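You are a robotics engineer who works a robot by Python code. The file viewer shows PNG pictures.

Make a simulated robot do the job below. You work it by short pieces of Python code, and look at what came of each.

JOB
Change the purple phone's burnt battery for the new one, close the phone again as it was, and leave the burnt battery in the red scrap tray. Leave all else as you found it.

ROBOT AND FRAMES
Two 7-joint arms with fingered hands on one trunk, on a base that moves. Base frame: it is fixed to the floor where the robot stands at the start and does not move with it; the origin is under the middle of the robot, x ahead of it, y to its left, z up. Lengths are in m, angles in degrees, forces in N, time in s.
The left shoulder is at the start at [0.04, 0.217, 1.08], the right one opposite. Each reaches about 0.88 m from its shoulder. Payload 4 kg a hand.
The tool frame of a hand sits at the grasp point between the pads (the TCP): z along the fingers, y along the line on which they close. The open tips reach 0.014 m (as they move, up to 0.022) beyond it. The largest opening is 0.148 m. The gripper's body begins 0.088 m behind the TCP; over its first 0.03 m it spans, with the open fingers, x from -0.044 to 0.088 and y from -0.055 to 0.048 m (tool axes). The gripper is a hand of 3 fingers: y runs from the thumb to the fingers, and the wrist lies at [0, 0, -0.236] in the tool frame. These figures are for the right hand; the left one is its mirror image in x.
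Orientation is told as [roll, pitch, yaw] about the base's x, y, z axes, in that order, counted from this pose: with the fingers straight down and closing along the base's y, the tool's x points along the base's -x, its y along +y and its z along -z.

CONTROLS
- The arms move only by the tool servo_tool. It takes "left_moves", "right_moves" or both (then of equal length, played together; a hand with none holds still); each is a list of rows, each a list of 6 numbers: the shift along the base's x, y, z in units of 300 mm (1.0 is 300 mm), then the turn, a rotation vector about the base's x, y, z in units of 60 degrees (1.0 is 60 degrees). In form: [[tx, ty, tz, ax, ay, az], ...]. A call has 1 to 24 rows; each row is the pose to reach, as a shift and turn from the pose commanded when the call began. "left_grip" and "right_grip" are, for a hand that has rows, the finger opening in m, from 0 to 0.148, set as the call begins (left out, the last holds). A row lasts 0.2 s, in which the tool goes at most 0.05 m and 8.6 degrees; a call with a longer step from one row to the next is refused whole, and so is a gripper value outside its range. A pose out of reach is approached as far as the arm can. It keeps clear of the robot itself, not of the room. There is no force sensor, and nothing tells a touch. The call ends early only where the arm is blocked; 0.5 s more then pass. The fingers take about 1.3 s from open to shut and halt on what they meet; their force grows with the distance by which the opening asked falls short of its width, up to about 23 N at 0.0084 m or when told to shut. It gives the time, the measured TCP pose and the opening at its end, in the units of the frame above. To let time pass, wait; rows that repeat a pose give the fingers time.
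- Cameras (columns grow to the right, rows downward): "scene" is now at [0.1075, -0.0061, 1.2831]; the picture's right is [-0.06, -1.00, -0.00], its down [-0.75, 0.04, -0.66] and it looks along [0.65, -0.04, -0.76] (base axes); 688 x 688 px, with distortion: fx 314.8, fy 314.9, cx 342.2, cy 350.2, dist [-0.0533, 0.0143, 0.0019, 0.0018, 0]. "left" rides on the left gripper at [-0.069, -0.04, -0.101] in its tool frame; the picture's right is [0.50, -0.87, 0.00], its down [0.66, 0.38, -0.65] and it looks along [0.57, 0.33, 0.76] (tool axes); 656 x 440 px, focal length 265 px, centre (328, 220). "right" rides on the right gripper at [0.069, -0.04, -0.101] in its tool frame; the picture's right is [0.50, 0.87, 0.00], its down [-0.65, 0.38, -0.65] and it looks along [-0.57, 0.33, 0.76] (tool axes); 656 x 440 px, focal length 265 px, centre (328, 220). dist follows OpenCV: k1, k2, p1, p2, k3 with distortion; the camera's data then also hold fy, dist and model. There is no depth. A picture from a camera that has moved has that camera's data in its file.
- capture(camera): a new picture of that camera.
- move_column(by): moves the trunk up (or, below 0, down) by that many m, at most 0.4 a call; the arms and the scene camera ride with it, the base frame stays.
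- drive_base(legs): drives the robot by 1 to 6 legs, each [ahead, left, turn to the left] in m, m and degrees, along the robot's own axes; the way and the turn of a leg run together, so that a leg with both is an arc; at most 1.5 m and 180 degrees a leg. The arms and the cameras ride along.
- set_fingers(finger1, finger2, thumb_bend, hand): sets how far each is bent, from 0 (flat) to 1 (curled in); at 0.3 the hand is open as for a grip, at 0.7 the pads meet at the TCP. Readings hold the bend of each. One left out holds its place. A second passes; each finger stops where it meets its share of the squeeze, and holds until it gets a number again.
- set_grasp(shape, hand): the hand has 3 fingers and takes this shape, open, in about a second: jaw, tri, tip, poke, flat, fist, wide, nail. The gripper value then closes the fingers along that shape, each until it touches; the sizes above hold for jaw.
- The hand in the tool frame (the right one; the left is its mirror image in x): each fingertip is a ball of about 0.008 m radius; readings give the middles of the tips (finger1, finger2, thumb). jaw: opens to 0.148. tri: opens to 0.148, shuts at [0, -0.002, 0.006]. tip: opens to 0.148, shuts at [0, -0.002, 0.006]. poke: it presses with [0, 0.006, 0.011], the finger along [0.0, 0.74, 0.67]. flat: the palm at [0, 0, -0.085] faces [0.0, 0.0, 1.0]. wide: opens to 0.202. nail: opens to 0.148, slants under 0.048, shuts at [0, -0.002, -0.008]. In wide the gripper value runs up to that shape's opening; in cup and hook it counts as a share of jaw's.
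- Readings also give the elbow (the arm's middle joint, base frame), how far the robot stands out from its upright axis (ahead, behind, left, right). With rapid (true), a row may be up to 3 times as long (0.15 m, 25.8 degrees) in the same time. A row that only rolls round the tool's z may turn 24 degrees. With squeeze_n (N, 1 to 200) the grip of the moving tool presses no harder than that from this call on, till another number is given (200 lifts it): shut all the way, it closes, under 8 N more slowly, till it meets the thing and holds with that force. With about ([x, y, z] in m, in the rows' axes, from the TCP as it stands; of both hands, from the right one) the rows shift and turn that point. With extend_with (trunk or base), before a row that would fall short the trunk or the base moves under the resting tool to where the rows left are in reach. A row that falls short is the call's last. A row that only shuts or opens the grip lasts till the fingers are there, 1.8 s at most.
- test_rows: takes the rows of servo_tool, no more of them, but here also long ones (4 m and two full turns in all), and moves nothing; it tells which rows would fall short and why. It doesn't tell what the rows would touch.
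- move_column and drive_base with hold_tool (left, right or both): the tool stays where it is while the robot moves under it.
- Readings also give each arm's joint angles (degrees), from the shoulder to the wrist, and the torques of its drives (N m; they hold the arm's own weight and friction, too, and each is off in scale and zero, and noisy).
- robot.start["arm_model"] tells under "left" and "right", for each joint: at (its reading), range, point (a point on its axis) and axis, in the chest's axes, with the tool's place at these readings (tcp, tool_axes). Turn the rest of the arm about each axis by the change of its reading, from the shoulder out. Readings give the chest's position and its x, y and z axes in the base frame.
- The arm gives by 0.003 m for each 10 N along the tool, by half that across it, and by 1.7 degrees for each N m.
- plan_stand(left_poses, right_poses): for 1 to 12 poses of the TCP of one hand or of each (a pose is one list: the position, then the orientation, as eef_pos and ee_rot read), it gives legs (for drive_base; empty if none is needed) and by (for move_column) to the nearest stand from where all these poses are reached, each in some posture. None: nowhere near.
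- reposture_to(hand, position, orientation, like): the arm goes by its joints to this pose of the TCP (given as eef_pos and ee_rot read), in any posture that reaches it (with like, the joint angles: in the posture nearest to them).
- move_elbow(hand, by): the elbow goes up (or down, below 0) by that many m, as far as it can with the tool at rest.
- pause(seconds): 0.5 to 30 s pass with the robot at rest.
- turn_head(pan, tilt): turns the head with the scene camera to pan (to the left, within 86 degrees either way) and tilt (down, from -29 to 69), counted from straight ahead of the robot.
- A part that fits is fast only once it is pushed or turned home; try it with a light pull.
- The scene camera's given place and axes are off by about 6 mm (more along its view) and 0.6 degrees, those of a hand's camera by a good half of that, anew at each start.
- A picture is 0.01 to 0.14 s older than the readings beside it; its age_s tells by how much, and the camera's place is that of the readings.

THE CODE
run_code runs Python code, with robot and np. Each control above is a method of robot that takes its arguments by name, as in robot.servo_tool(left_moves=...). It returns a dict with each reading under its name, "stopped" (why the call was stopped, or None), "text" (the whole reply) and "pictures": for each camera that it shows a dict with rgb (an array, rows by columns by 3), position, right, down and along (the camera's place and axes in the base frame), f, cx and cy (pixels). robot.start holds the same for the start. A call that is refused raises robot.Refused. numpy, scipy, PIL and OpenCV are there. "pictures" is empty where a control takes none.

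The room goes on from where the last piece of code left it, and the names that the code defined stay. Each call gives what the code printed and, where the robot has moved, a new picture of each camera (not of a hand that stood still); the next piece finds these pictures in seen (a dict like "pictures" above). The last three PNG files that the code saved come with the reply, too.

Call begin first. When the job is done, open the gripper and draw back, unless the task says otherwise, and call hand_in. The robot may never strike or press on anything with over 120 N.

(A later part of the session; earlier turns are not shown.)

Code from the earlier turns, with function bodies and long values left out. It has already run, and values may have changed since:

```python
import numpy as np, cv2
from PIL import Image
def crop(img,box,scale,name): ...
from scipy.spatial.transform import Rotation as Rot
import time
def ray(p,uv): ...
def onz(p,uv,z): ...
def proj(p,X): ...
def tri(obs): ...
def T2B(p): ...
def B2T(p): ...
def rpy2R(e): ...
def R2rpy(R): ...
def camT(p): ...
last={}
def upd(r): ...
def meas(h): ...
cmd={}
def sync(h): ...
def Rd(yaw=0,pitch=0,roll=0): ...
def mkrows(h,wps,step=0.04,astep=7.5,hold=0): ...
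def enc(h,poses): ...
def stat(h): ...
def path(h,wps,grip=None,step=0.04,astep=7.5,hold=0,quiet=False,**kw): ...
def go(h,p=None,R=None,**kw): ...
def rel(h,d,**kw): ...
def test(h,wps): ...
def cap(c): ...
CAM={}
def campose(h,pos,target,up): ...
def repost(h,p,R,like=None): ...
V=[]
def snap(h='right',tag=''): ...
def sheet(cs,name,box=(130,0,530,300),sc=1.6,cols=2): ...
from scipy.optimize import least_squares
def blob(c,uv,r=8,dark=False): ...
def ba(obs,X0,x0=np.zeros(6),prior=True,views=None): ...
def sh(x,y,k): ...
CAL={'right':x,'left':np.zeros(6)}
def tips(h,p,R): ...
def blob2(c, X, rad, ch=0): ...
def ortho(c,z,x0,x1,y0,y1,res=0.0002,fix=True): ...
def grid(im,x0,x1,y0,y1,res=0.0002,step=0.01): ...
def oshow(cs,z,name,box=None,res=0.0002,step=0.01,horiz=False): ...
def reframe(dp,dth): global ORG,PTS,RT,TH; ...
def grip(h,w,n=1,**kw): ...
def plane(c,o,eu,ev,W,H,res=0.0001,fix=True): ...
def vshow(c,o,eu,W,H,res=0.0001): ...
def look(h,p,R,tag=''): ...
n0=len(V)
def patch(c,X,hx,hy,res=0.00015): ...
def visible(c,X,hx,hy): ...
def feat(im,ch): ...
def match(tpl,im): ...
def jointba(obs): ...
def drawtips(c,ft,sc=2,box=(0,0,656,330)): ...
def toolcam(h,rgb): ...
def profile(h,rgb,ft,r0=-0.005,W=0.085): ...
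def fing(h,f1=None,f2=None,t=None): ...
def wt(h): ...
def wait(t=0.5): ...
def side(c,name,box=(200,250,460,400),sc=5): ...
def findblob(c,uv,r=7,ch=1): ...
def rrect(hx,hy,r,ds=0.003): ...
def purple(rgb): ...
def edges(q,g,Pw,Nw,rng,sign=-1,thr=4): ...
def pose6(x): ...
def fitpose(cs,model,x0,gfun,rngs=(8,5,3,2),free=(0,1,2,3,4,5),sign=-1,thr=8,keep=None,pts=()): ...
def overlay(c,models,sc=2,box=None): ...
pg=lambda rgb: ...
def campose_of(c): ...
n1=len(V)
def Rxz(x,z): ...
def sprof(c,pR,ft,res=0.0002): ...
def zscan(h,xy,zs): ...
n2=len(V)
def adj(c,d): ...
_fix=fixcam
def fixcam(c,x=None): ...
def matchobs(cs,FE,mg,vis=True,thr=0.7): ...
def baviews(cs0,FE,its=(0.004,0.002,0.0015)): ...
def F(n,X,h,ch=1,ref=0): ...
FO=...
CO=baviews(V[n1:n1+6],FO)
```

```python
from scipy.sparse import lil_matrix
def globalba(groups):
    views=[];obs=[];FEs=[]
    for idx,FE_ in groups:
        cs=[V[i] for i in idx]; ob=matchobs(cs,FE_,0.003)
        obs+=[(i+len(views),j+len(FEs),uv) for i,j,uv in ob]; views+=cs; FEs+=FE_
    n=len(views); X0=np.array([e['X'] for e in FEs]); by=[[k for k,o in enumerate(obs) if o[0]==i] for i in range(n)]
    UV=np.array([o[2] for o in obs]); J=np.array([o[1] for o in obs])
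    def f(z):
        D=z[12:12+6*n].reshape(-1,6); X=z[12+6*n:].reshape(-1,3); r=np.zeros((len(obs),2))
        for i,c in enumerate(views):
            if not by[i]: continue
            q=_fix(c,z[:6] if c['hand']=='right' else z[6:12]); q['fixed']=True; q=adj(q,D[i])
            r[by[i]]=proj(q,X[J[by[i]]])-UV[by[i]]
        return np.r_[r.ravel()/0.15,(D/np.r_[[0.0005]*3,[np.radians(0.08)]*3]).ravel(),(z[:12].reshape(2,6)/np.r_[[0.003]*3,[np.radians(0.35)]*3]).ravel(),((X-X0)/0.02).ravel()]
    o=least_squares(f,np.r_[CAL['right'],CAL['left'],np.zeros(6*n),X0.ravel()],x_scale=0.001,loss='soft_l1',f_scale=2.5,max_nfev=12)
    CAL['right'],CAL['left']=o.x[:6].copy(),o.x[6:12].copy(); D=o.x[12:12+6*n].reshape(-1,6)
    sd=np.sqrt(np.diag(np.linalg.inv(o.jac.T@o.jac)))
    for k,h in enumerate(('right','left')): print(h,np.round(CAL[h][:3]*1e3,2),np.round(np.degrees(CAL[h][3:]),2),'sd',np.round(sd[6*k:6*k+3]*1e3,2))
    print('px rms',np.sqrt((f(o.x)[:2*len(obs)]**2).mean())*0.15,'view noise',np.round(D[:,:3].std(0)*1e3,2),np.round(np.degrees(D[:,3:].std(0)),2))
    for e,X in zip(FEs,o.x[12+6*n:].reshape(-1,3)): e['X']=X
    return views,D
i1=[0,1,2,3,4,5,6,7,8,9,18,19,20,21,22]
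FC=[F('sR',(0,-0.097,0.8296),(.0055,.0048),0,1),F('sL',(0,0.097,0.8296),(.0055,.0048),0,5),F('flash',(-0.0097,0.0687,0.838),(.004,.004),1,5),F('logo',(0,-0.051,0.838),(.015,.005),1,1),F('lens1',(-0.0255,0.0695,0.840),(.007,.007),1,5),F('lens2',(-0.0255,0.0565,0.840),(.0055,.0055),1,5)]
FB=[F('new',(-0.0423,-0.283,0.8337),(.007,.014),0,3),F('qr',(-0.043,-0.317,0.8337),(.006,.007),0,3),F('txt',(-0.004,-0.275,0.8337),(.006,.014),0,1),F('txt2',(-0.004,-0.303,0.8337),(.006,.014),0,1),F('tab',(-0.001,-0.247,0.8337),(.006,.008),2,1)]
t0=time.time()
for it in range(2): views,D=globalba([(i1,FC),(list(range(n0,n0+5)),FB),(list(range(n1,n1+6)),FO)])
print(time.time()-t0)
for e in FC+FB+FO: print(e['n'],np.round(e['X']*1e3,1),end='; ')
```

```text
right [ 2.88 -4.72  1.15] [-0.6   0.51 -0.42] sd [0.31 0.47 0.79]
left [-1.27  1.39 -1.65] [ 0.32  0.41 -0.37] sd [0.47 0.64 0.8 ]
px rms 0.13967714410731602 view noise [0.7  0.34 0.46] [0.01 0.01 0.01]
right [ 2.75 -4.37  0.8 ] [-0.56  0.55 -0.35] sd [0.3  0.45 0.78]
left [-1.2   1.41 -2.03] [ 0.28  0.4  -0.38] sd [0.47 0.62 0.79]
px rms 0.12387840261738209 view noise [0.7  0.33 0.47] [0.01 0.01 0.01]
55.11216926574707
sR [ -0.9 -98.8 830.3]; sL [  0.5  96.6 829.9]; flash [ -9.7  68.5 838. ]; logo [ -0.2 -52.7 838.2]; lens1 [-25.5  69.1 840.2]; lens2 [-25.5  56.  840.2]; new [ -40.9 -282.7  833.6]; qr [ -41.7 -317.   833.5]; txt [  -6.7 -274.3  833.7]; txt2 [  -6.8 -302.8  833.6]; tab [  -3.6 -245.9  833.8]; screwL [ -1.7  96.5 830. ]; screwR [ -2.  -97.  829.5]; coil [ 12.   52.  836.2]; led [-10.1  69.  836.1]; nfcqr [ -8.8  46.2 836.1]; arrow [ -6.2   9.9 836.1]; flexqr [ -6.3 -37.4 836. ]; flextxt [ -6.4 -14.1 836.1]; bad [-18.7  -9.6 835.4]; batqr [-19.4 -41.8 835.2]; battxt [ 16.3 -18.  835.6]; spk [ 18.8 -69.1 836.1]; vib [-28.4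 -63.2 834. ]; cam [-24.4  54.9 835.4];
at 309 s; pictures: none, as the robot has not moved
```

```python
FO=[F('screwL',(0,0.097,0.8296),(.0055,.0048),0),F('screwR',(0,-0.097,0.8296),(.0055,.0048),0),
 F('coil',(0.013,0.052,0.8361),(.012,.013),0),F('led',(-0.01,0.0695,0.8361),(.005,.005)),F('nfcqr',(-0.0085,0.0465,0.8361),(.004,.004)),
 F('arrow',(-0.0055,0.01,0.836),(.0065,.008)),F('flexqr',(-0.0055,-0.038,0.836),(.0055,.006)),F('flextxt',(-0.0055,-0.014,0.836),(.005,.012)),
 F('bad',(-0.0185,-0.01,0.8353),(.0042,.007)),F('batqr',(-0.0195,-0.043,0.8353),(.005,.006)),F('battxt',(0.018,-0.018,0.8353),(.006,.024),0),
 F('spk',(0.0205,-0.07,0.836),(.009,.0075)),F('vib',(-0.028,-0.0645,0.834),(.0055,.0055)),F('cam',(-0.0255,0.056,0.8353),(.0045,.0045)),F('cam2',(-0.0255,0.069,0.8353),(.0065,.0065)),F('usb',(0.0,-0.074,0.8335),(.005,.0042),0)]
CO=baviews(V[n1:n1+6],FO,its=(0.004,0.002))
for e in FO:
    k=int(round(0.003/0.00015)); hx,hy=e['h']
    e['tpl']=np.mean([feat(patch(CO[i],e['X'],hx+0.003,hy+0.003),e['ch'])[k:-k,k:-k] for i in range(4) if visible(CO[i],e['X'],hx,hy)],0).astype(np.float32)
FD={e['n']:e for e in FO}
STATIC=[FD[n] for n in('coil','led','nfcqr','spk','vib','cam','cam2','usb')]
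def register(c,FE=None,mg=0.004,quiet=False,thr=0.75,rot=0.1):
    FE=STATIC if FE is None else FE; d=np.zeros(6)
    for m in(mg,0.0015):
        obs=matchobs([adj(c,d)],[e for e in FE],m,vis=False,thr=thr)
        if len(obs)<2: print('register: too few',len(obs)); return adj(c,d)
        def f(z):
            q=adj(c,z); return np.r_[np.ravel([proj(q,FE[j]['X'])[0]-uv for _,j,uv in obs])/0.15,z/np.r_[[0.001]*3,[np.radians(rot)]*3]]
        o=least_squares(f,d,x_scale=0.001,loss='soft_l1',f_scale=2); d=o.x
    q=adj(c,d); p,R=campose_of(c); q['tcp']=p+d[:3]; q['d']=d
    if not quiet: print('reg',[FE[j]['n'] for _,j,_ in obs],'rms px %.2f'%(np.sqrt((f(d)[:-6]**2).mean())*0.15),'d',np.round(d[:3]*1e3,2),np.round(np.degrees(d[3:]),2),'tcp',np.round(q['tcp']*1e3,2))
    return q
REF=np.mean([ortho(CO[i],0.8353,-0.045,0.045,-0.09,0.09,0.000125).astype(float) for i in(0,3)],0).astype(np.uint8)
Image.fromarray(grid(REF,-0.045,0.045,-0.09,0.09,0.000125,0.005)).save('a.png')
```

```text
n 78 rms 0.10493727071783863
[[-0.87 -0.34 -0.47 -0.   -0.07 -0.05]
 [ 0.13  0.21  0.43  0.   -0.02 -0.03]
 [ 0.67  0.67  0.77 -0.05 -0.07 -0.08]
 [ 1.04  0.08 -0.24 -0.   -0.04 -0.04]
 [ 0.03 -0.04 -0.13 -0.1   0.04  0.18]
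 [-1.11 -0.56 -0.25  0.3   0.14  0.07]]
screwL [ -0.2  96.2 830.6] 2
screwR [ -0.1 -97.  830.1] 2
coil [ 12.8  51.6 836.6] 4
led [-10.   68.9 836.7] 5
nfcqr [ -8.4  45.9 836.6] 6
arrow [ -5.6   9.5 836.4] 6
flexqr [ -5.5 -38.  836.3] 6
flextxt [ -5.6 -14.4 836.4] 6
bad [-18.4 -10.2 835.7] 6
batqr [-19.3 -42.9 835.5] 6
battxt [ 17.6 -18.3 835.9] 6
spk [ 20.1 -69.8 836.5] 4
vib [-27.8 -64.2 834.2] 4
cam [-24.9  55.1 835.8] 6
cam2 [-25.   68.  836.1] 5
usb [ -0.1 -73.5 834.7] 4
numpy/_core/fromnumeric.py:3860: RuntimeWarning: Mean of empty slice.
  return _methods._mean(a, axis=axis, dtype=dtype,
numpy/_core/_methods.py:144: RuntimeWarning: invalid value encountered in scalar divide
  ret = ret.dtype.type(ret / rcount)
at 309 s; pictures: a.png
```

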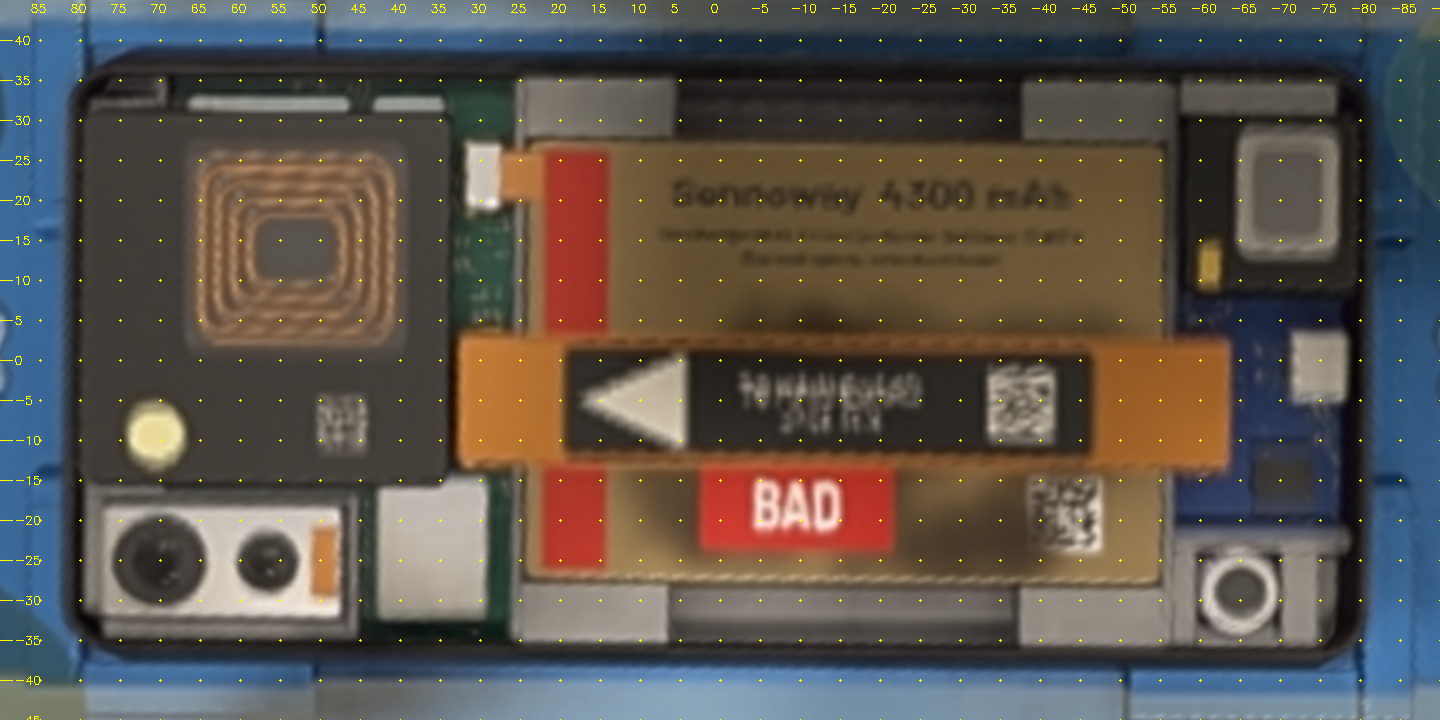

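```python
print([e['n'] for e in FO if not np.isfinite(e['tpl']).all()])
path('right',[((0.0595,-0.3713,0.90),Rd(0)),((-0.0098,-0.0155,0.90),Rd(90))],grip=0.036)
go('right',(-0.0098,-0.0155,0.846),Rd(90),step=0.02); wait(1); stat('right')
c=snap(); q=register(c); ft=np.array(last['right_fingertips']); print(ft)
def drawpts(c,Xs,sc=4,box=(200,100,460,320),col=(255,0,0),im=None):
    q=fixcam(c)
    if im is None: im=cv2.resize(c['rgb'],None,fx=sc,fy=sc,interpolation=cv2.INTER_CUBIC)[box[1]*sc:box[3]*sc,box[0]*sc:box[2]*sc].copy()
    for u,v in proj(q,Xs): cv2.circle(im,(int(round((u+.5-box[0])*sc-.5)),int(round((v+.5-box[1])*sc-.5))),3,col,-1)
    return im
def nails(p,R,ft,e=0.0065,dn=0.0095):
    ft=np.array(ft); u=ft*[1,1,0]; u/=np.linalg.norm(u,axis=1)[:,None]
    return p+(ft-u*e+[0,0,dn])@R.T
N_=nails(q['tcp'],meas('right')[1],ft); print(N_)
Image.fromarray(drawpts(q,np.c_[N_[:,:2],[0.8357]*3])).save('a.png')
```

```text
['screwR']
right t=312.2 pos [-0.0099 -0.0124  0.9002] rpy [ 0.3  0.2 89.9] err mm [-0.1  3.1  0.2] deg [-0.2  0.3 -0.2] w 0.0348 stopped None
right t=313.3 pos [-0.0106 -0.0147  0.8467] rpy [ 0.3  0.2 89.8] err mm [-0.8  0.8  0.7] deg [-0.2  0.3 -0.3] w 0.0348 stopped None
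right t=314.3 pos [-0.0107 -0.0148  0.847 ] rpy [ 0.3  0.2 89.8] err mm [-0.9  0.7  1. ] deg [-0.2  0.3 -0.3] w 0.0348 stopped None
reg ['coil', 'led', 'nfcqr', 'spk', 'vib', 'cam', 'cam2', 'usb'] rms px 0.18 d [-0.42  0.23 -0.09] [-0.29 -0.02 -0.04] tcp [-10.63 -13.31 847.95]
[[ 0.0215  0.0126 -0.0079]
 [-0.023   0.0126 -0.0086]
 [ 0.0005 -0.0262 -0.0076]]
[[-0.02   -0.0292  0.8465]
 [-0.02    0.004   0.847 ]
 [ 0.0091 -0.0138  0.8459]]
at 314 s; pictures: scene, right, a.png
```

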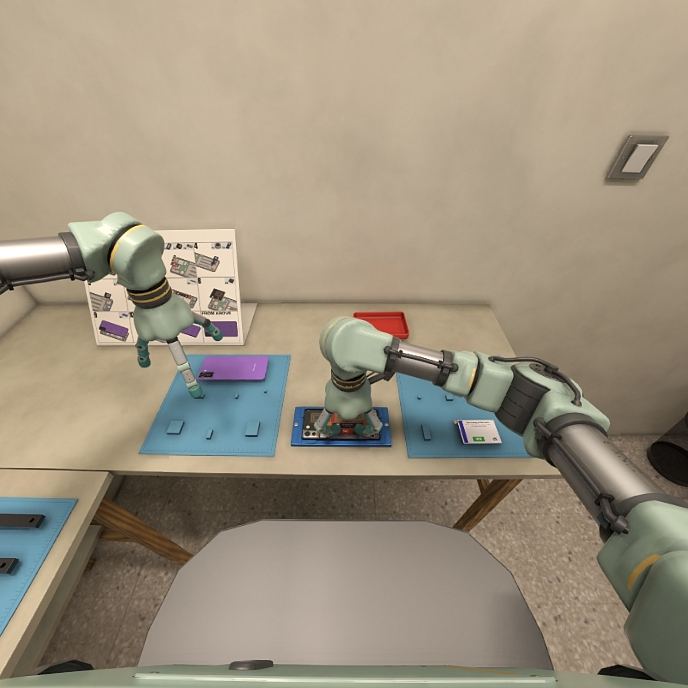

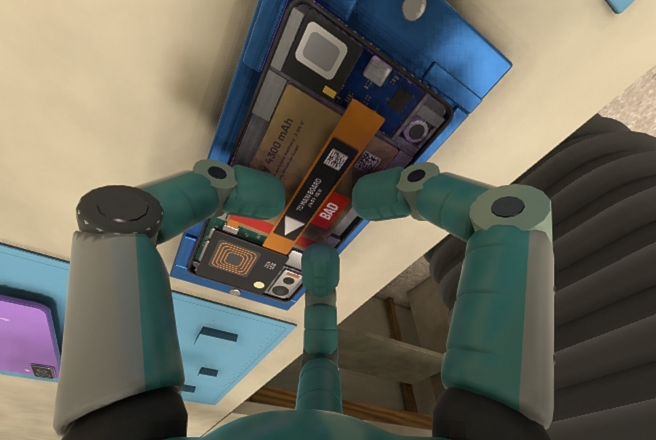

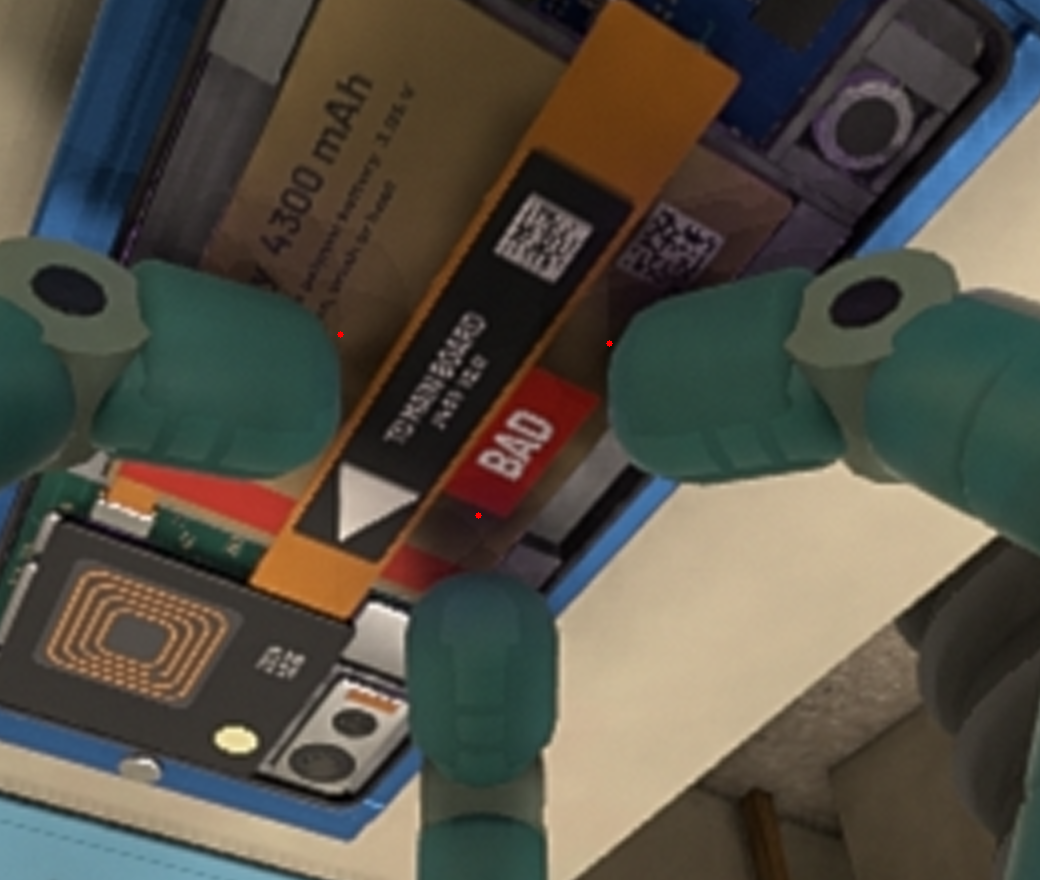

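```python
R90=Rot.from_rotvec(np.radians([0.2,-0.25,0.1])).as_matrix()@Rd(90)
go('right',(-0.0095,-0.0168,0.841),R90,step=0.004)
for z in(0.839,0.838,0.837,0.836,0.835):
    go('right',(-0.0095,-0.0168,z),quiet=True,hold=1); q=register(snap()); print(z,meas('right')[0],np.array(last['right_fingertips'])[:,2])
```

```text
right t=315.2 pos [-0.0111 -0.016   0.8411] rpy [-0.2 -0.2 89.8] err mm [-1.6  0.8  0.1] deg [ 0.   0.1 -0.4] w 0.0348 stopped None
reg ['coil', 'led', 'nfcqr', 'spk', 'vib', 'cam', 'cam2', 'usb'] rms px 0.21 d [-0.65  0.58  1.28] [-0.3  -0.03 -0.11] tcp [-10.1  -14.52 840.71]
0.839 [-0.0103 -0.0157  0.8399] [-0.0079 -0.0086 -0.0076]
reg ['coil', 'led', 'nfcqr', 'spk', 'vib', 'cam', 'cam2', 'usb'] rms px 0.23 d [0.06 0.55 2.36] [-0.32 -0.08 -0.11] tcp [-11.05 -14.4  839.32]
0.838 [-0.0111 -0.0137  0.8392] [-0.0079 -0.0086 -0.0076]
reg ['coil', 'led', 'nfcqr', 'spk', 'vib', 'cam', 'cam2', 'usb'] rms px 0.21 d [ 0.92  0.63 -0.09] [-0.27 -0.05 -0.01] tcp [ -9.88 -13.93 838.31]
0.837 [-0.0088 -0.0155  0.8386] [-0.0079 -0.0086 -0.0076]
reg ['coil', 'led', 'nfcqr', 'spk', 'cam', 'cam2', 'usb'] rms px 0.20 d [-0.62  0.58  1.21] [-0.35 -0.02 -0.07] tcp [ -9.57 -15.04 838.07]
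0.836 [-0.01   -0.0168  0.837 ] [-0.0079 -0.0086 -0.0076]
reg ['coil', 'led', 'nfcqr', 'spk', 'cam', 'cam2', 'usb'] rms px 0.21 d [0.06 1.05 1.02] [-0.28 -0.01 -0.02] tcp [ -9.53 -14.97 837.14]
0.835 [-0.0091 -0.0161  0.8364] [-0.0079 -0.0086 -0.0076]
at 318 s; pictures: scene, right
```

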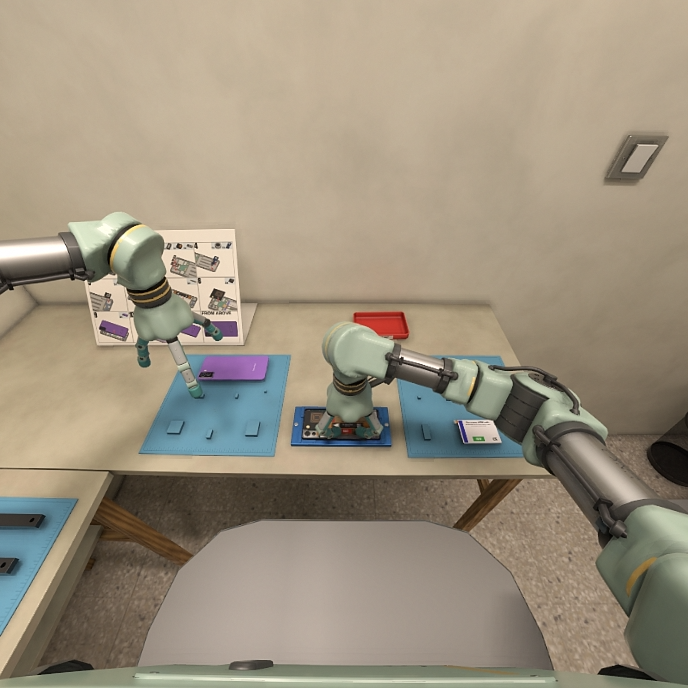

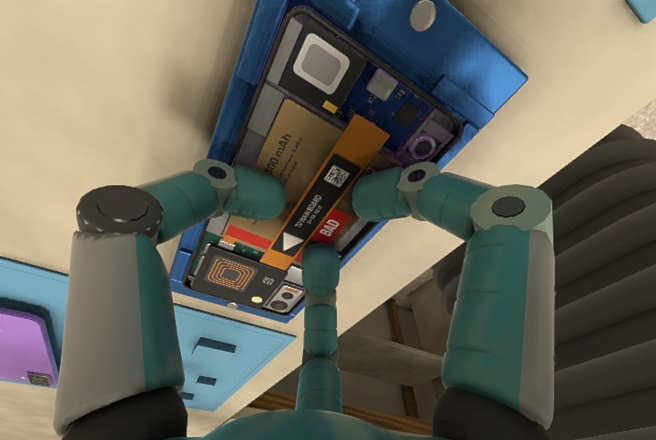

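```python
def toolpose(q):
    h=q['hand']; q=fixcam(q); A=Rot.from_matrix(np.stack([q['right'],q['down'],q['along']],1)).as_matrix()@Rot.from_rotvec(CAL[h][3:]).as_matrix().T
    R=A@CAM[h][1].T; return q['position']-A@CAL[h][:3]-R@CAM[h][0],R
def reg(h='right',**kw):
    q=register(snap(h),quiet=True,**kw); p,R=toolpose(q); q['tcp']=p; q['R']=R
    print('cmd',np.round(cmd[h][0]*1e3,1),'reg tcp',np.round(p*1e3,1),np.round(R2rpy(R),1),'meas',np.round(meas(h)[0]*1e3,1)); return q
def ftinfo(h):
    ft=np.array(last[h+'_fingertips']); print(' r',np.round(np.hypot(ft[:,0],ft[:,1])*1e3,1),'zt',np.round(ft[:,2]*1e3,1),'w',last[h+'_grip_width'],last[h+'_bend'])
reg()
for z in(0.8342,0.8335):
    go('right',(-0.0095,-0.0168,z),quiet=True,hold=1); q=reg(); ftinfo('right')
```

```text
cmd [ -9.5 -16.8 835. ] reg tcp [ -9.5 -15.4 836.8] [-0.4  0.  89.7] meas [ -9.1 -16.1 836.4]
cmd [ -9.5 -16.8 834.2] reg tcp [ -9.1 -15.6 836.5] [-0.4  0.  89.7] meas [ -8.6 -16.4 836.1]
 r [24.9 25.7 26.2] zt [-7.9 -9.  -7.6] w 0.0365 [0.65, 0.65, 0.54]
cmd [ -9.5 -16.8 833.5] reg tcp [ -9.  -15.7 836.4] [-0.4  0.  89.7] meas [ -8.6 -16.5 836. ]
 r [25.4 26.1 26.2] zt [-8.7 -8.  -7.6] w 0.0367 [0.65, 0.65, 0.54]
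at 320 s; pictures: scene
```

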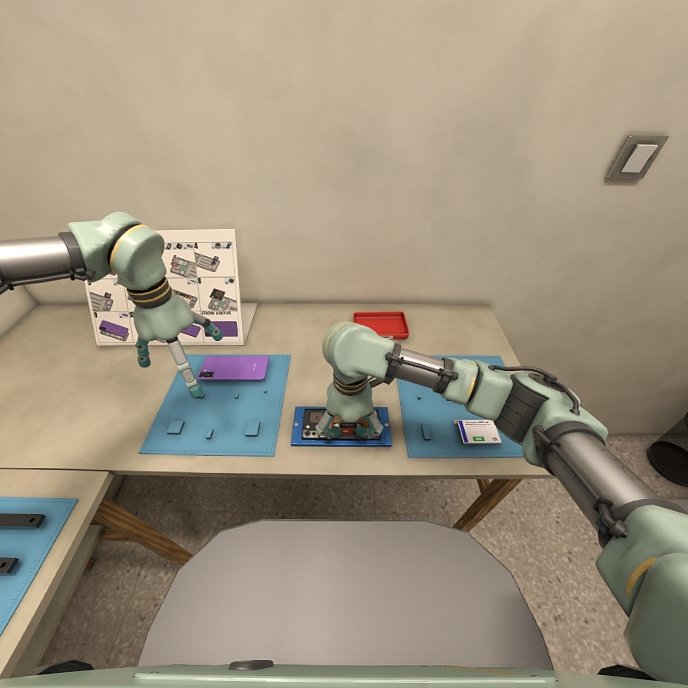

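```python
go('right',(-0.0095,-0.0168,0.834),quiet=True)
grip('right',0.0,2,squeeze_n=5); wait(1); q=reg(); ftinfo('right')
print(np.round(nails(q['tcp'],q['R'],last['right_fingertips'])*1e3,1))
crop(q['rgb'],(200,80,460,320),4,'a.png')
```

```text
cmd [ -9.5 -16.8 834. ] reg tcp [ -9.  -18.2 835.7] [-0.3  0.1 89.5] meas [ -8.2 -19.9 834.5]
 r [18.8 19.8 17.3] zt [-8.8 -9.5 -8.3] w 0.0221 [0.7, 0.7, 0.58]
[[-16.2 -28.1 835. ]
 [-16.7  -7.3 835.6]
 [  1.8 -18.2 834.6]]
at 322 s; pictures: scene, right, a.png
```

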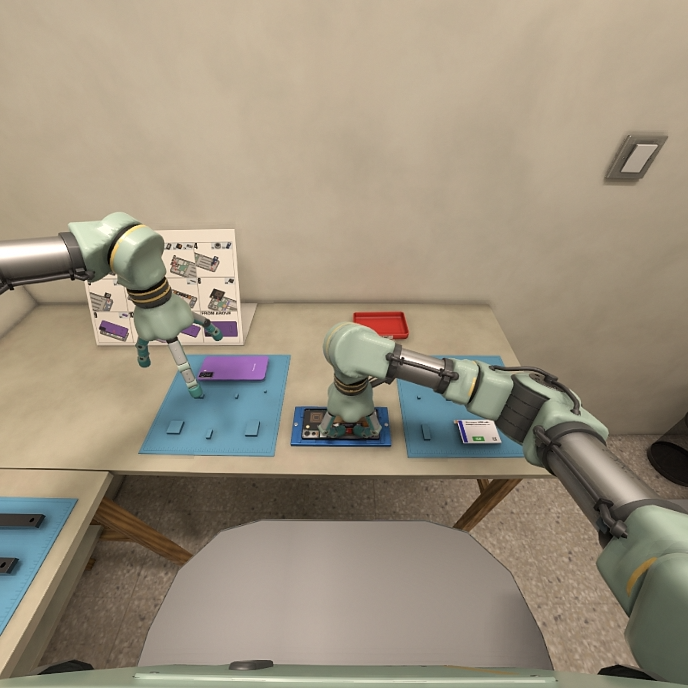

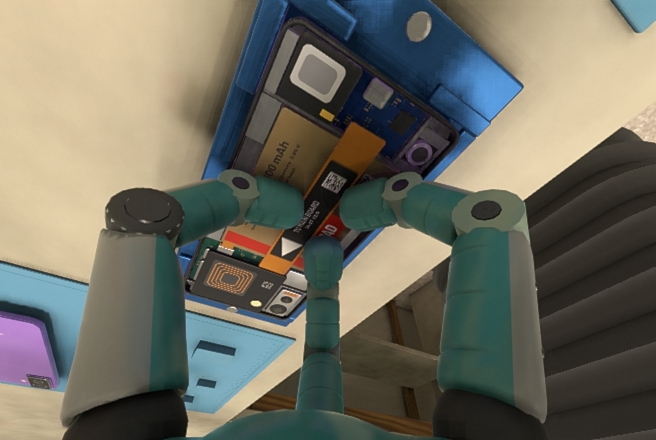

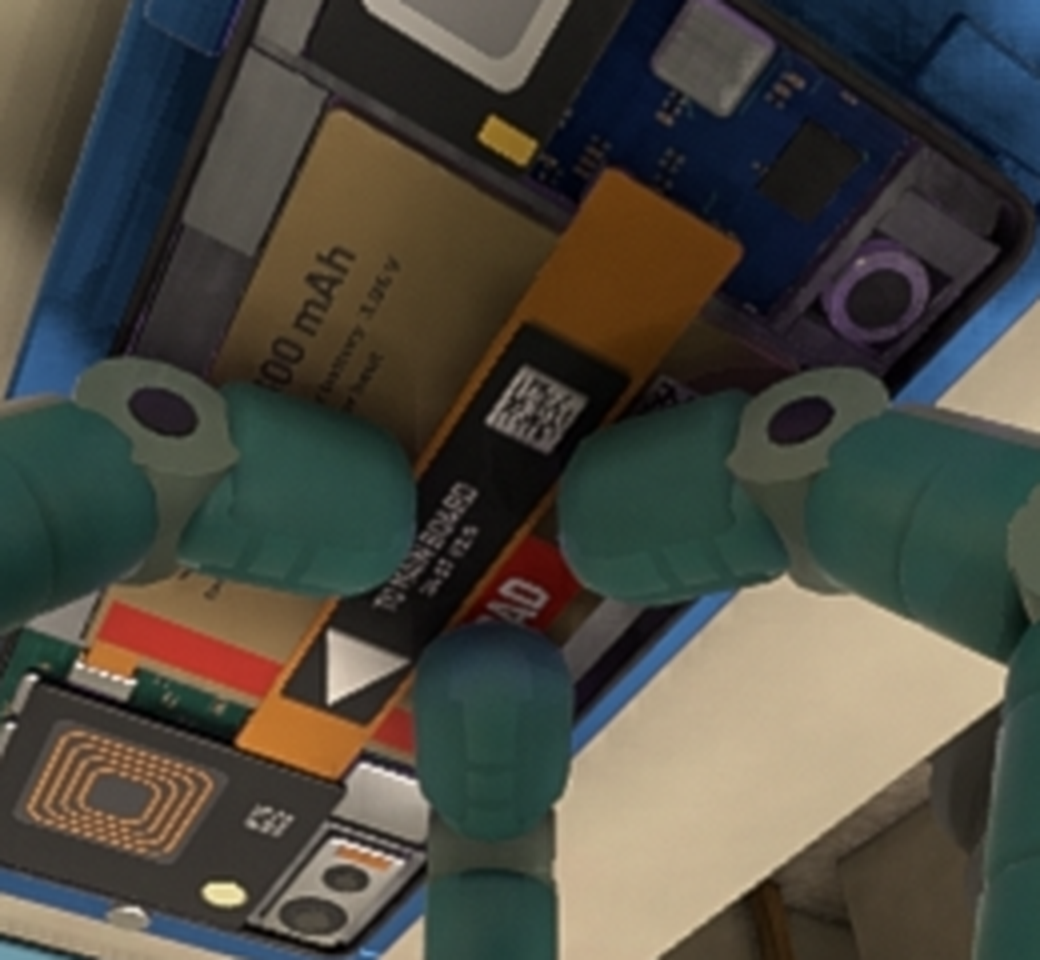

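```python
FLEXF=[FD[n] for n in('arrow','flexqr','flextxt')]
ims=[]
for z in(0.837,0.840,0.846):
    go('right',(-0.0095,-0.0168,z),step=0.003,quiet=True,hold=1); q=reg(); ftinfo('right'); ims.append(cv2.resize(q['rgb'][80:320,200:460],None,fx=2,fy=2,interpolation=cv2.INTER_CUBIC))
Image.fromarray(np.hstack(ims)).save('a.png')
```

```text
cmd [ -9.5 -16.8 837. ] reg tcp [ -9.4 -18.2 836.3] [-0.3  0.2 89.6] meas [ -7.7 -19.8 835.2]
 r [18.1 19.3 17. ] zt [-8.  -8.3 -8.1] w 0.0209 [0.7, 0.7, 0.58]
cmd [ -9.5 -16.8 840. ] reg tcp [ -8.8 -18.  837.4] [-0.3 -0.9 89.9] meas [ -8.9 -18.  838.5]
 r [17.5 16.3 17. ] zt [-8.5 -9.9 -8.1] w 0.0196 [0.7, 0.72, 0.59]
cmd [ -9.5 -16.8 846. ] reg tcp [ -7.2 -20.2 844.9] [-0.3 -0.3 90.6] meas [ -9.3 -18.2 845.1]
 r [17.5 16.3 17. ] zt [-8.5 -9.9 -8.1] w 0.0196 [0.71, 0.72, 0.59]
at 324 s; pictures: scene, right, a.png
```

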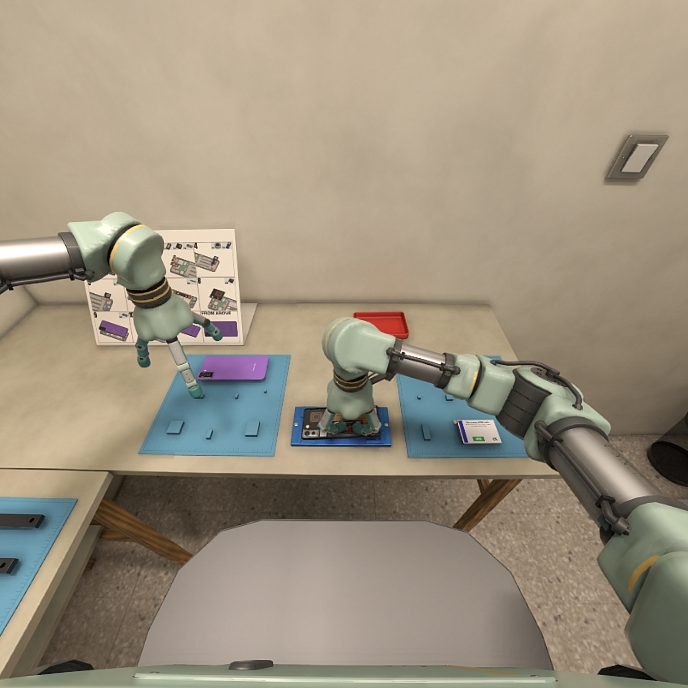

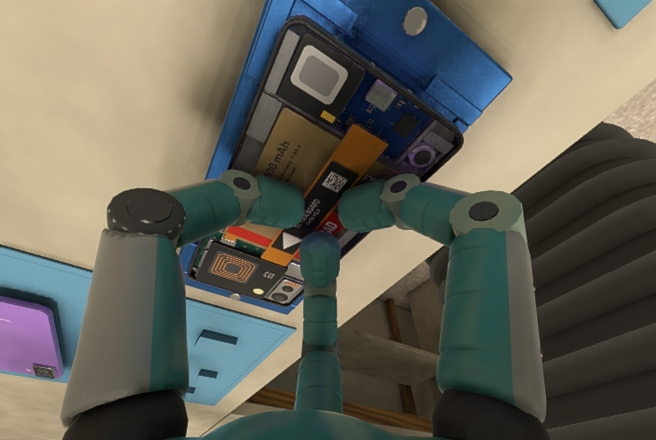

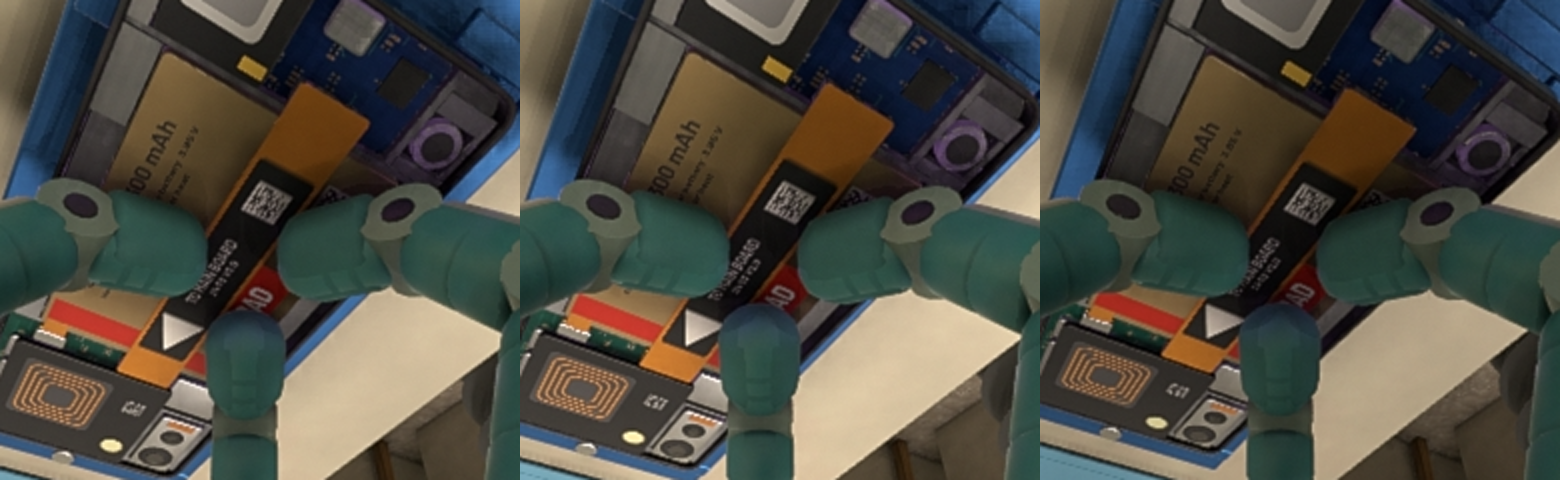

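```python
ims=[]
for z in(0.841,0.838,0.8362):
    go('right',(-0.0095,-0.0168,z),step=0.002,quiet=True,hold=1); q=reg(); ftinfo('right'); ims.append(cv2.resize(q['rgb'][0:320,160:540],None,fx=1.2,fy=1.2,interpolation=cv2.INTER_CUBIC))
Image.fromarray(np.hstack(ims)).save('a.png')
Image.fromarray(grid(ortho(V[-1],0.8353,-0.055,0.055,-0.11,0.11,0.00016),-0.055,0.055,-0.11,0.11,0.00016,0.01)).save('b.png')
```

```text
cmd [ -9.5 -16.8 841. ] reg tcp [ -9.2 -15.6 838.5] [-1.4  0.  90.7] meas [ -9.6 -17.4 841. ]
 r [11.  14.  11.3] zt [-8.2 -9.6 -7.7] w 0.0086 [0.73, 0.72, 0.62]
cmd [ -9.5 -16.8 838. ] reg tcp [ -9.  -16.2 837.9] [-2.1  0.1 90.7] meas [ -9.7 -18.  839.8]
 r [7.6 8.1 5.2] zt [-7.6 -7.5 -8.4] w 0.0 [0.74, 0.74, 0.65]
cmd [ -9.5 -16.8 836.2] reg tcp [ -9.1 -16.2 837.6] [-2.1  0.1 90.6] meas [ -9.8 -18.  839.6]
 r [6.8 8.1 5.2] zt [-7.2 -7.5 -8.4] w 0.0 [0.74, 0.74, 0.65]
at 327 s; pictures: scene, right, a.png, b.png
```

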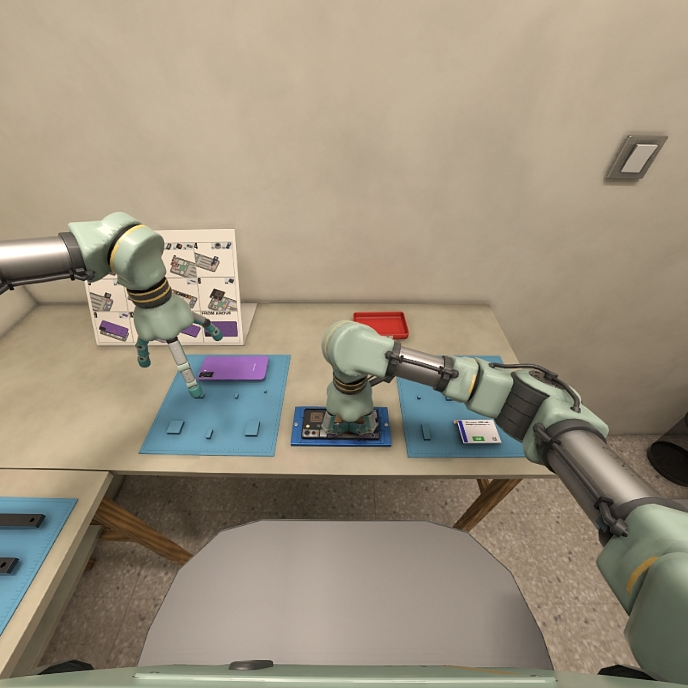

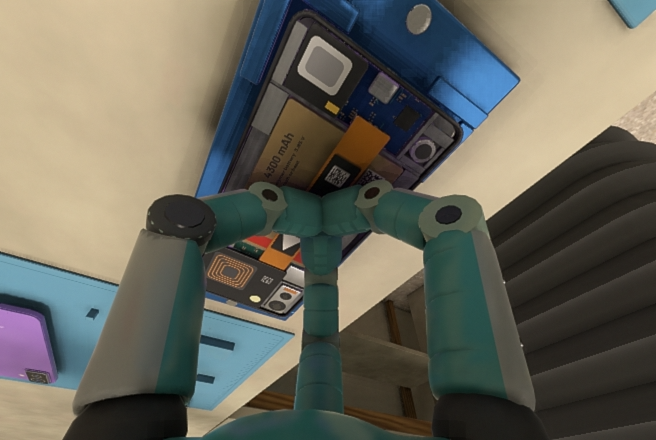

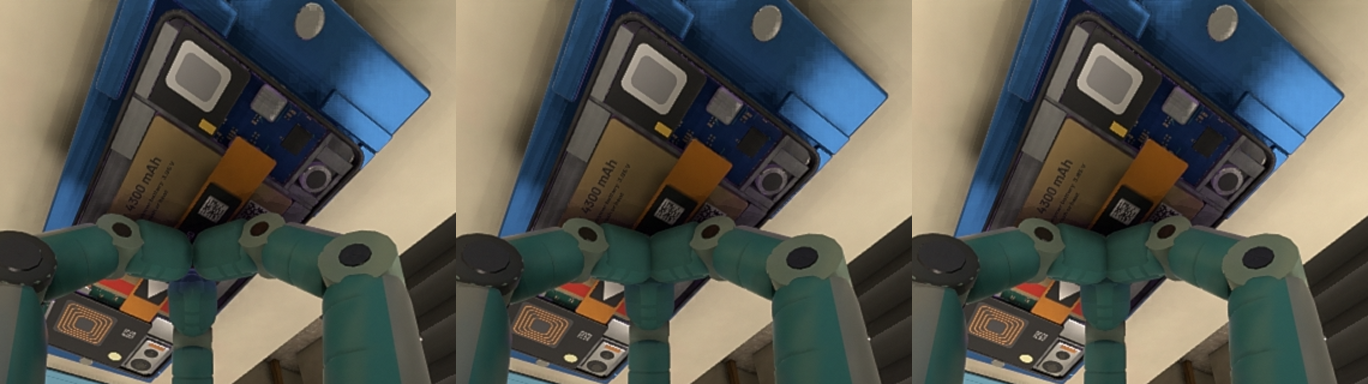

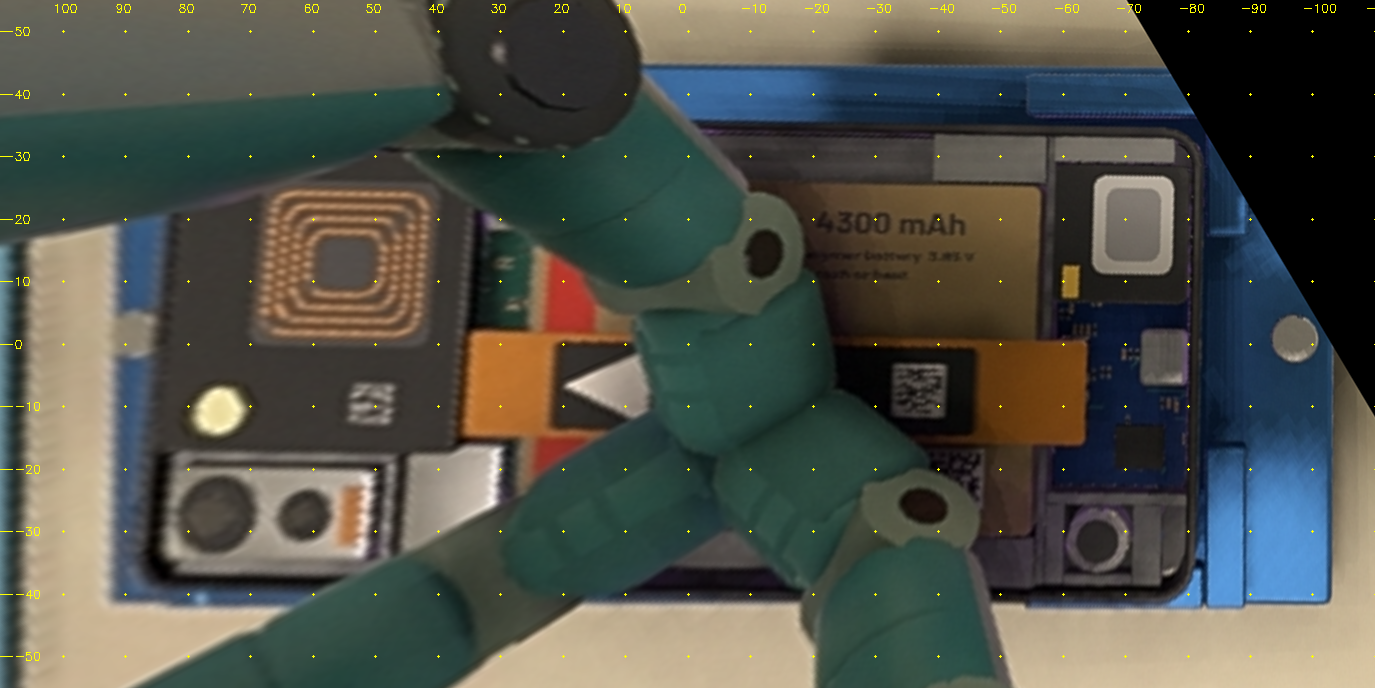

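```python
go('right',(-0.0095,-0.0168,0.8402),step=0.002,quiet=True,hold=1); q=reg()
grip('right',0.036,2); wait(0.5); q=reg(); ftinfo('right')
go('right',(-0.0095,-0.0168,0.885),step=0.01); upd(robot.set_grasp(shape='jaw',hand='right'))
ca=look('right',(0.0,0.0,0.885),Rd(150),'lean'); q=reg(rot=1.5)
cb=look('right',(0.0,0.0,0.885),Rd(-20),'lean'); q=reg(rot=1.5)
oshow([ca,cb],0.833,'a.png',box=(-0.055,0.055,-0.105,0.105),res=0.00016)
```

```text
cmd [ -9.5 -16.8 840.2] reg tcp [ -8.5 -15.1 838.3] [-0.7 -0.  90.6] meas [ -9.4 -15.8 840.1]
cmd [ -9.5 -16.8 840.2] reg tcp [ -8.7 -15.2 838.8] [-0.5  0.2 90.6] meas [ -9.7 -15.8 840.2]
 r [25.9 24.9 26.1] zt [-7.8 -8.3 -8.2] w 0.0358 [0.65, 0.65, 0.53]
right t=332.0 pos [-0.0076 -0.0177  0.8853] rpy [-0.2 -0.1 90.1] err mm [ 1.9 -0.9  0.3] deg [-0.1  0.   0. ] w 0.0358 stopped None
right t=336.1 pos [-0.0015 -0.0017  0.8847] rpy [  0.    0.2 149.6] err mm [-1.5 -1.7 -0.3] deg [-0.1 -0.2 -0.3] w 0.1464 stopped None
cmd [  0.   0. 885.] reg tcp [ -2.   -0.3 883.5] [ -1.3   2.6 150. ] meas [ -1.5  -1.7 884.7]
right t=341.5 pos [0.0002 0.0012 0.8851] rpy [ -0.3   0.1 -19.9] err mm [0.2 1.2 0.1] deg [-0.2  0.2  0.2] w 0.1464 stopped None
cmd [  0.   0. 885.] reg tcp [ -1.6   1.4 883.9] [  0.3  -1.9 -19.6] meas [  0.2   1.2 885.1]
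at 342 s; pictures: scene, right, a.png
```

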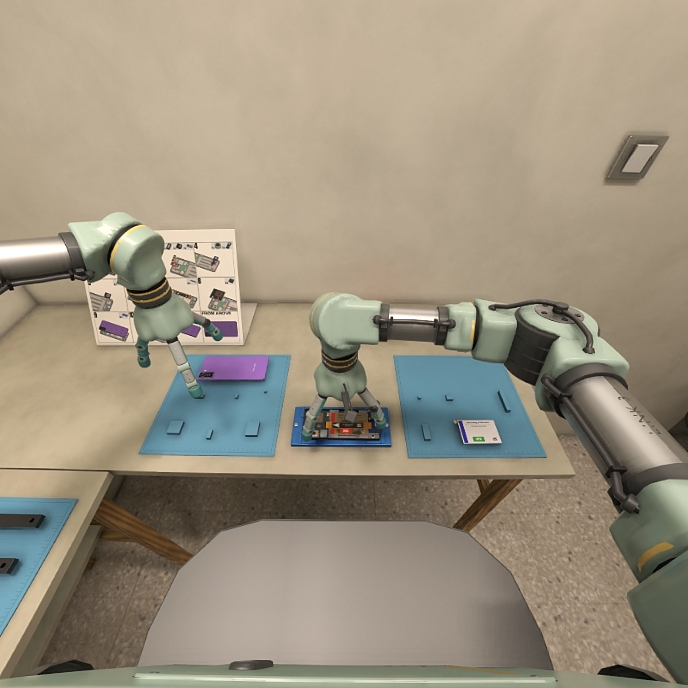

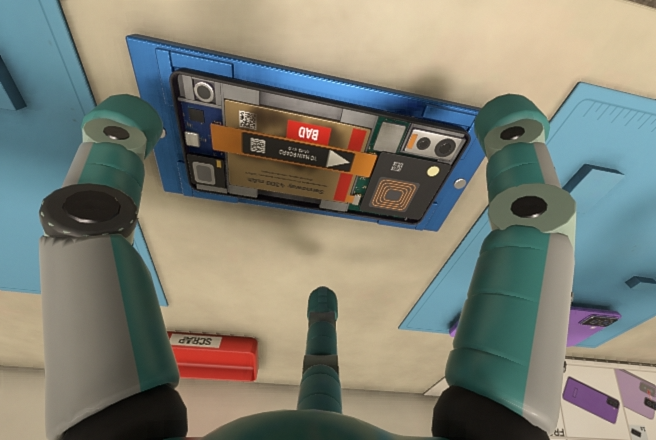

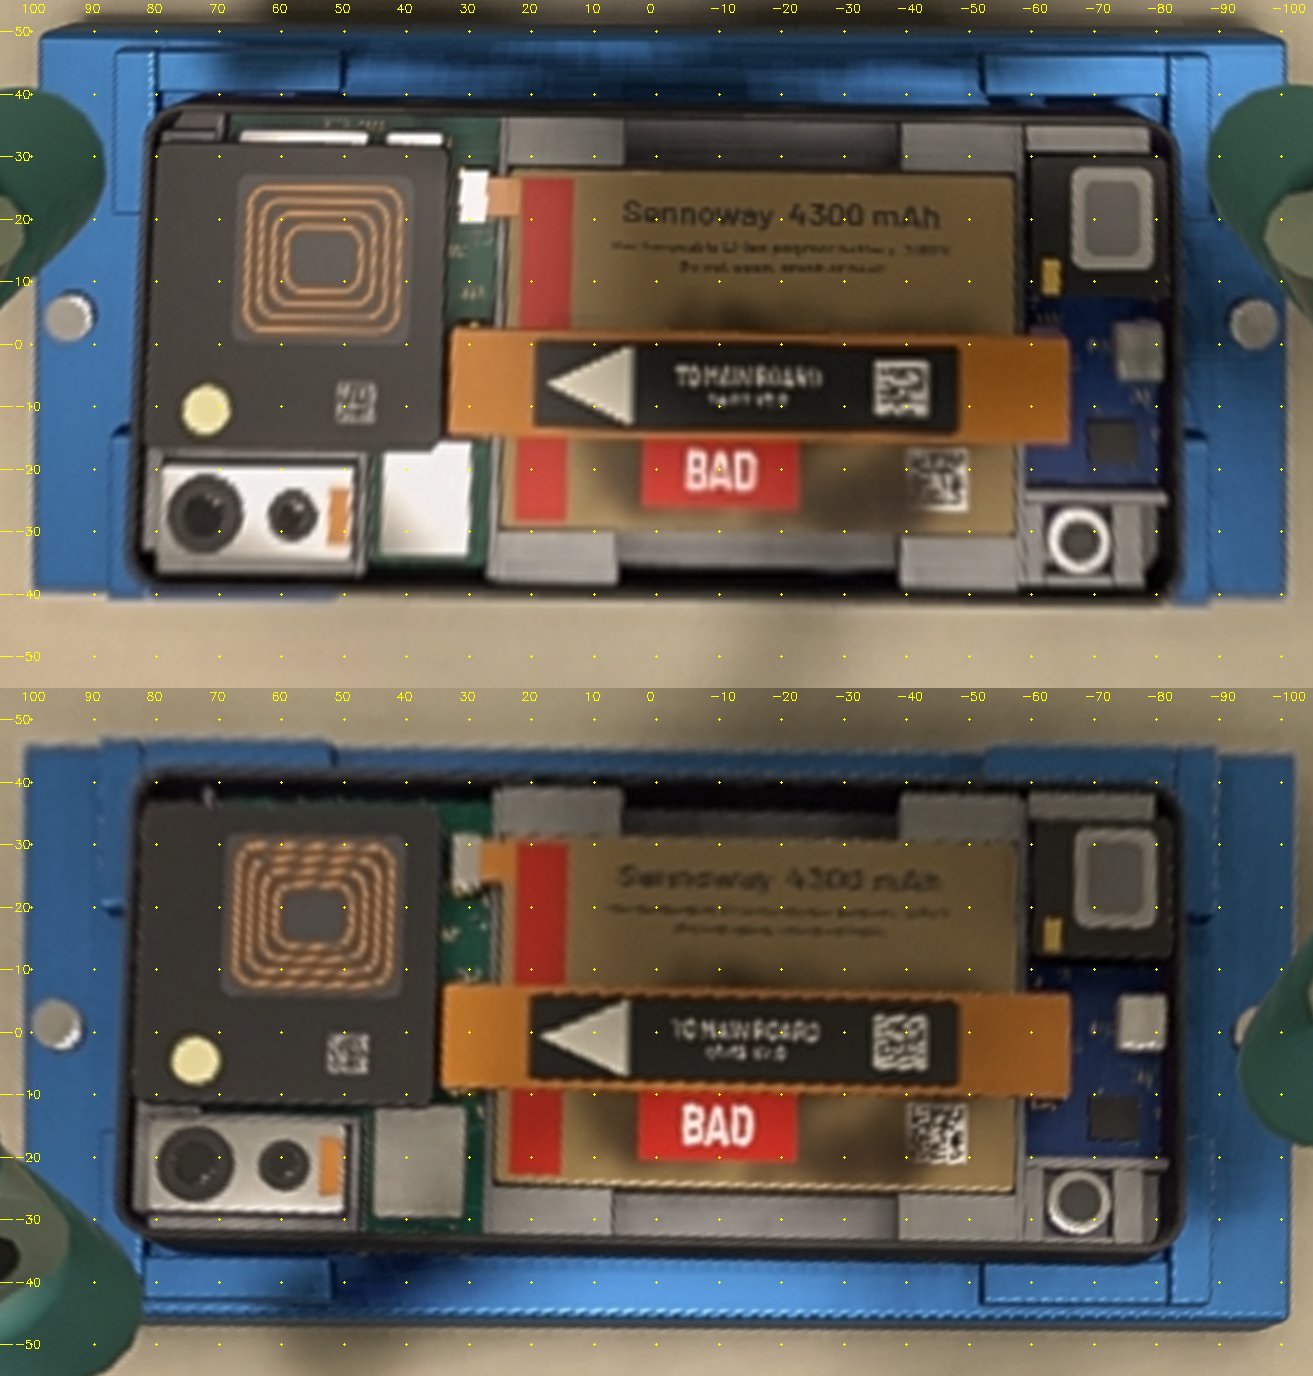

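```python
def bodypose(cs,FE,x0=None,mgs=(0.005,0.002,0.0015),thr=0.7,quiet=False,prior=None):
    # pose x (about the origin at z=0.835) of a rigid set of planar patches, seen in cameras cs
    x=np.zeros(6) if x0 is None else np.array(x0,float); O=np.array([0,0,0.835])
    def cin(c,x):
        q=dict(fixcam(c)); Q=Rot.from_rotvec(x[3:]).as_matrix(); q['position']=Q.T@(q['position']-O-x[:3])+O
        for k in('right','down','along'): q[k]=Q.T@q[k]
        q['fixed']=True; return q
    xs=x.copy(); pr=np.r_[[0.02]*3,[0.2]*3] if prior is None else np.array(prior)
    for m in mgs:
        obs=matchobs([cin(c,x) for c in cs],FE,m,vis=False,thr=thr)
        def f(z):
            q=[cin(c,z) for c in cs]; return np.r_[np.ravel([proj(q[i],FE[j]['X'])[0]-uv for i,j,uv in obs])/0.15,(z-xs)/pr]
        o=least_squares(f,x,x_scale=0.001,loss='soft_l1',f_scale=2); x=o.x
    if not quiet: print('body mm',np.round(x[:3]*1e3,2),'deg',np.round(np.degrees(x[3:]),2),'n',len(obs),'rms',round(np.sqrt((f(x)[:-6]**2).mean())*0.15,2))
    return x
ALLF=[e for e in FO if not e['n'].startswith('screw')]
for cs in([ca],[cb],[V[n1]],[V[n1+3]]): bodypose(cs,ALLF)
```

```text
body mm [ 1.44 -0.66  1.27] deg [ 0.01  3.26 -0.4 ] n 14 rms 0.17
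body mm [ 0.42 -0.39  3.21] deg [ 0.16  2.65 -0.38] n 14 rms 0.14
body mm [0.62 0.31 0.44] deg [-0.13  0.44  0.11] n 14 rms 0.1
body mm [-1.11 -0.04  0.09] deg [0.09 0.12 0.09] n 14 rms 0.13
at 342 s; pictures: none, as the robot has not moved
```

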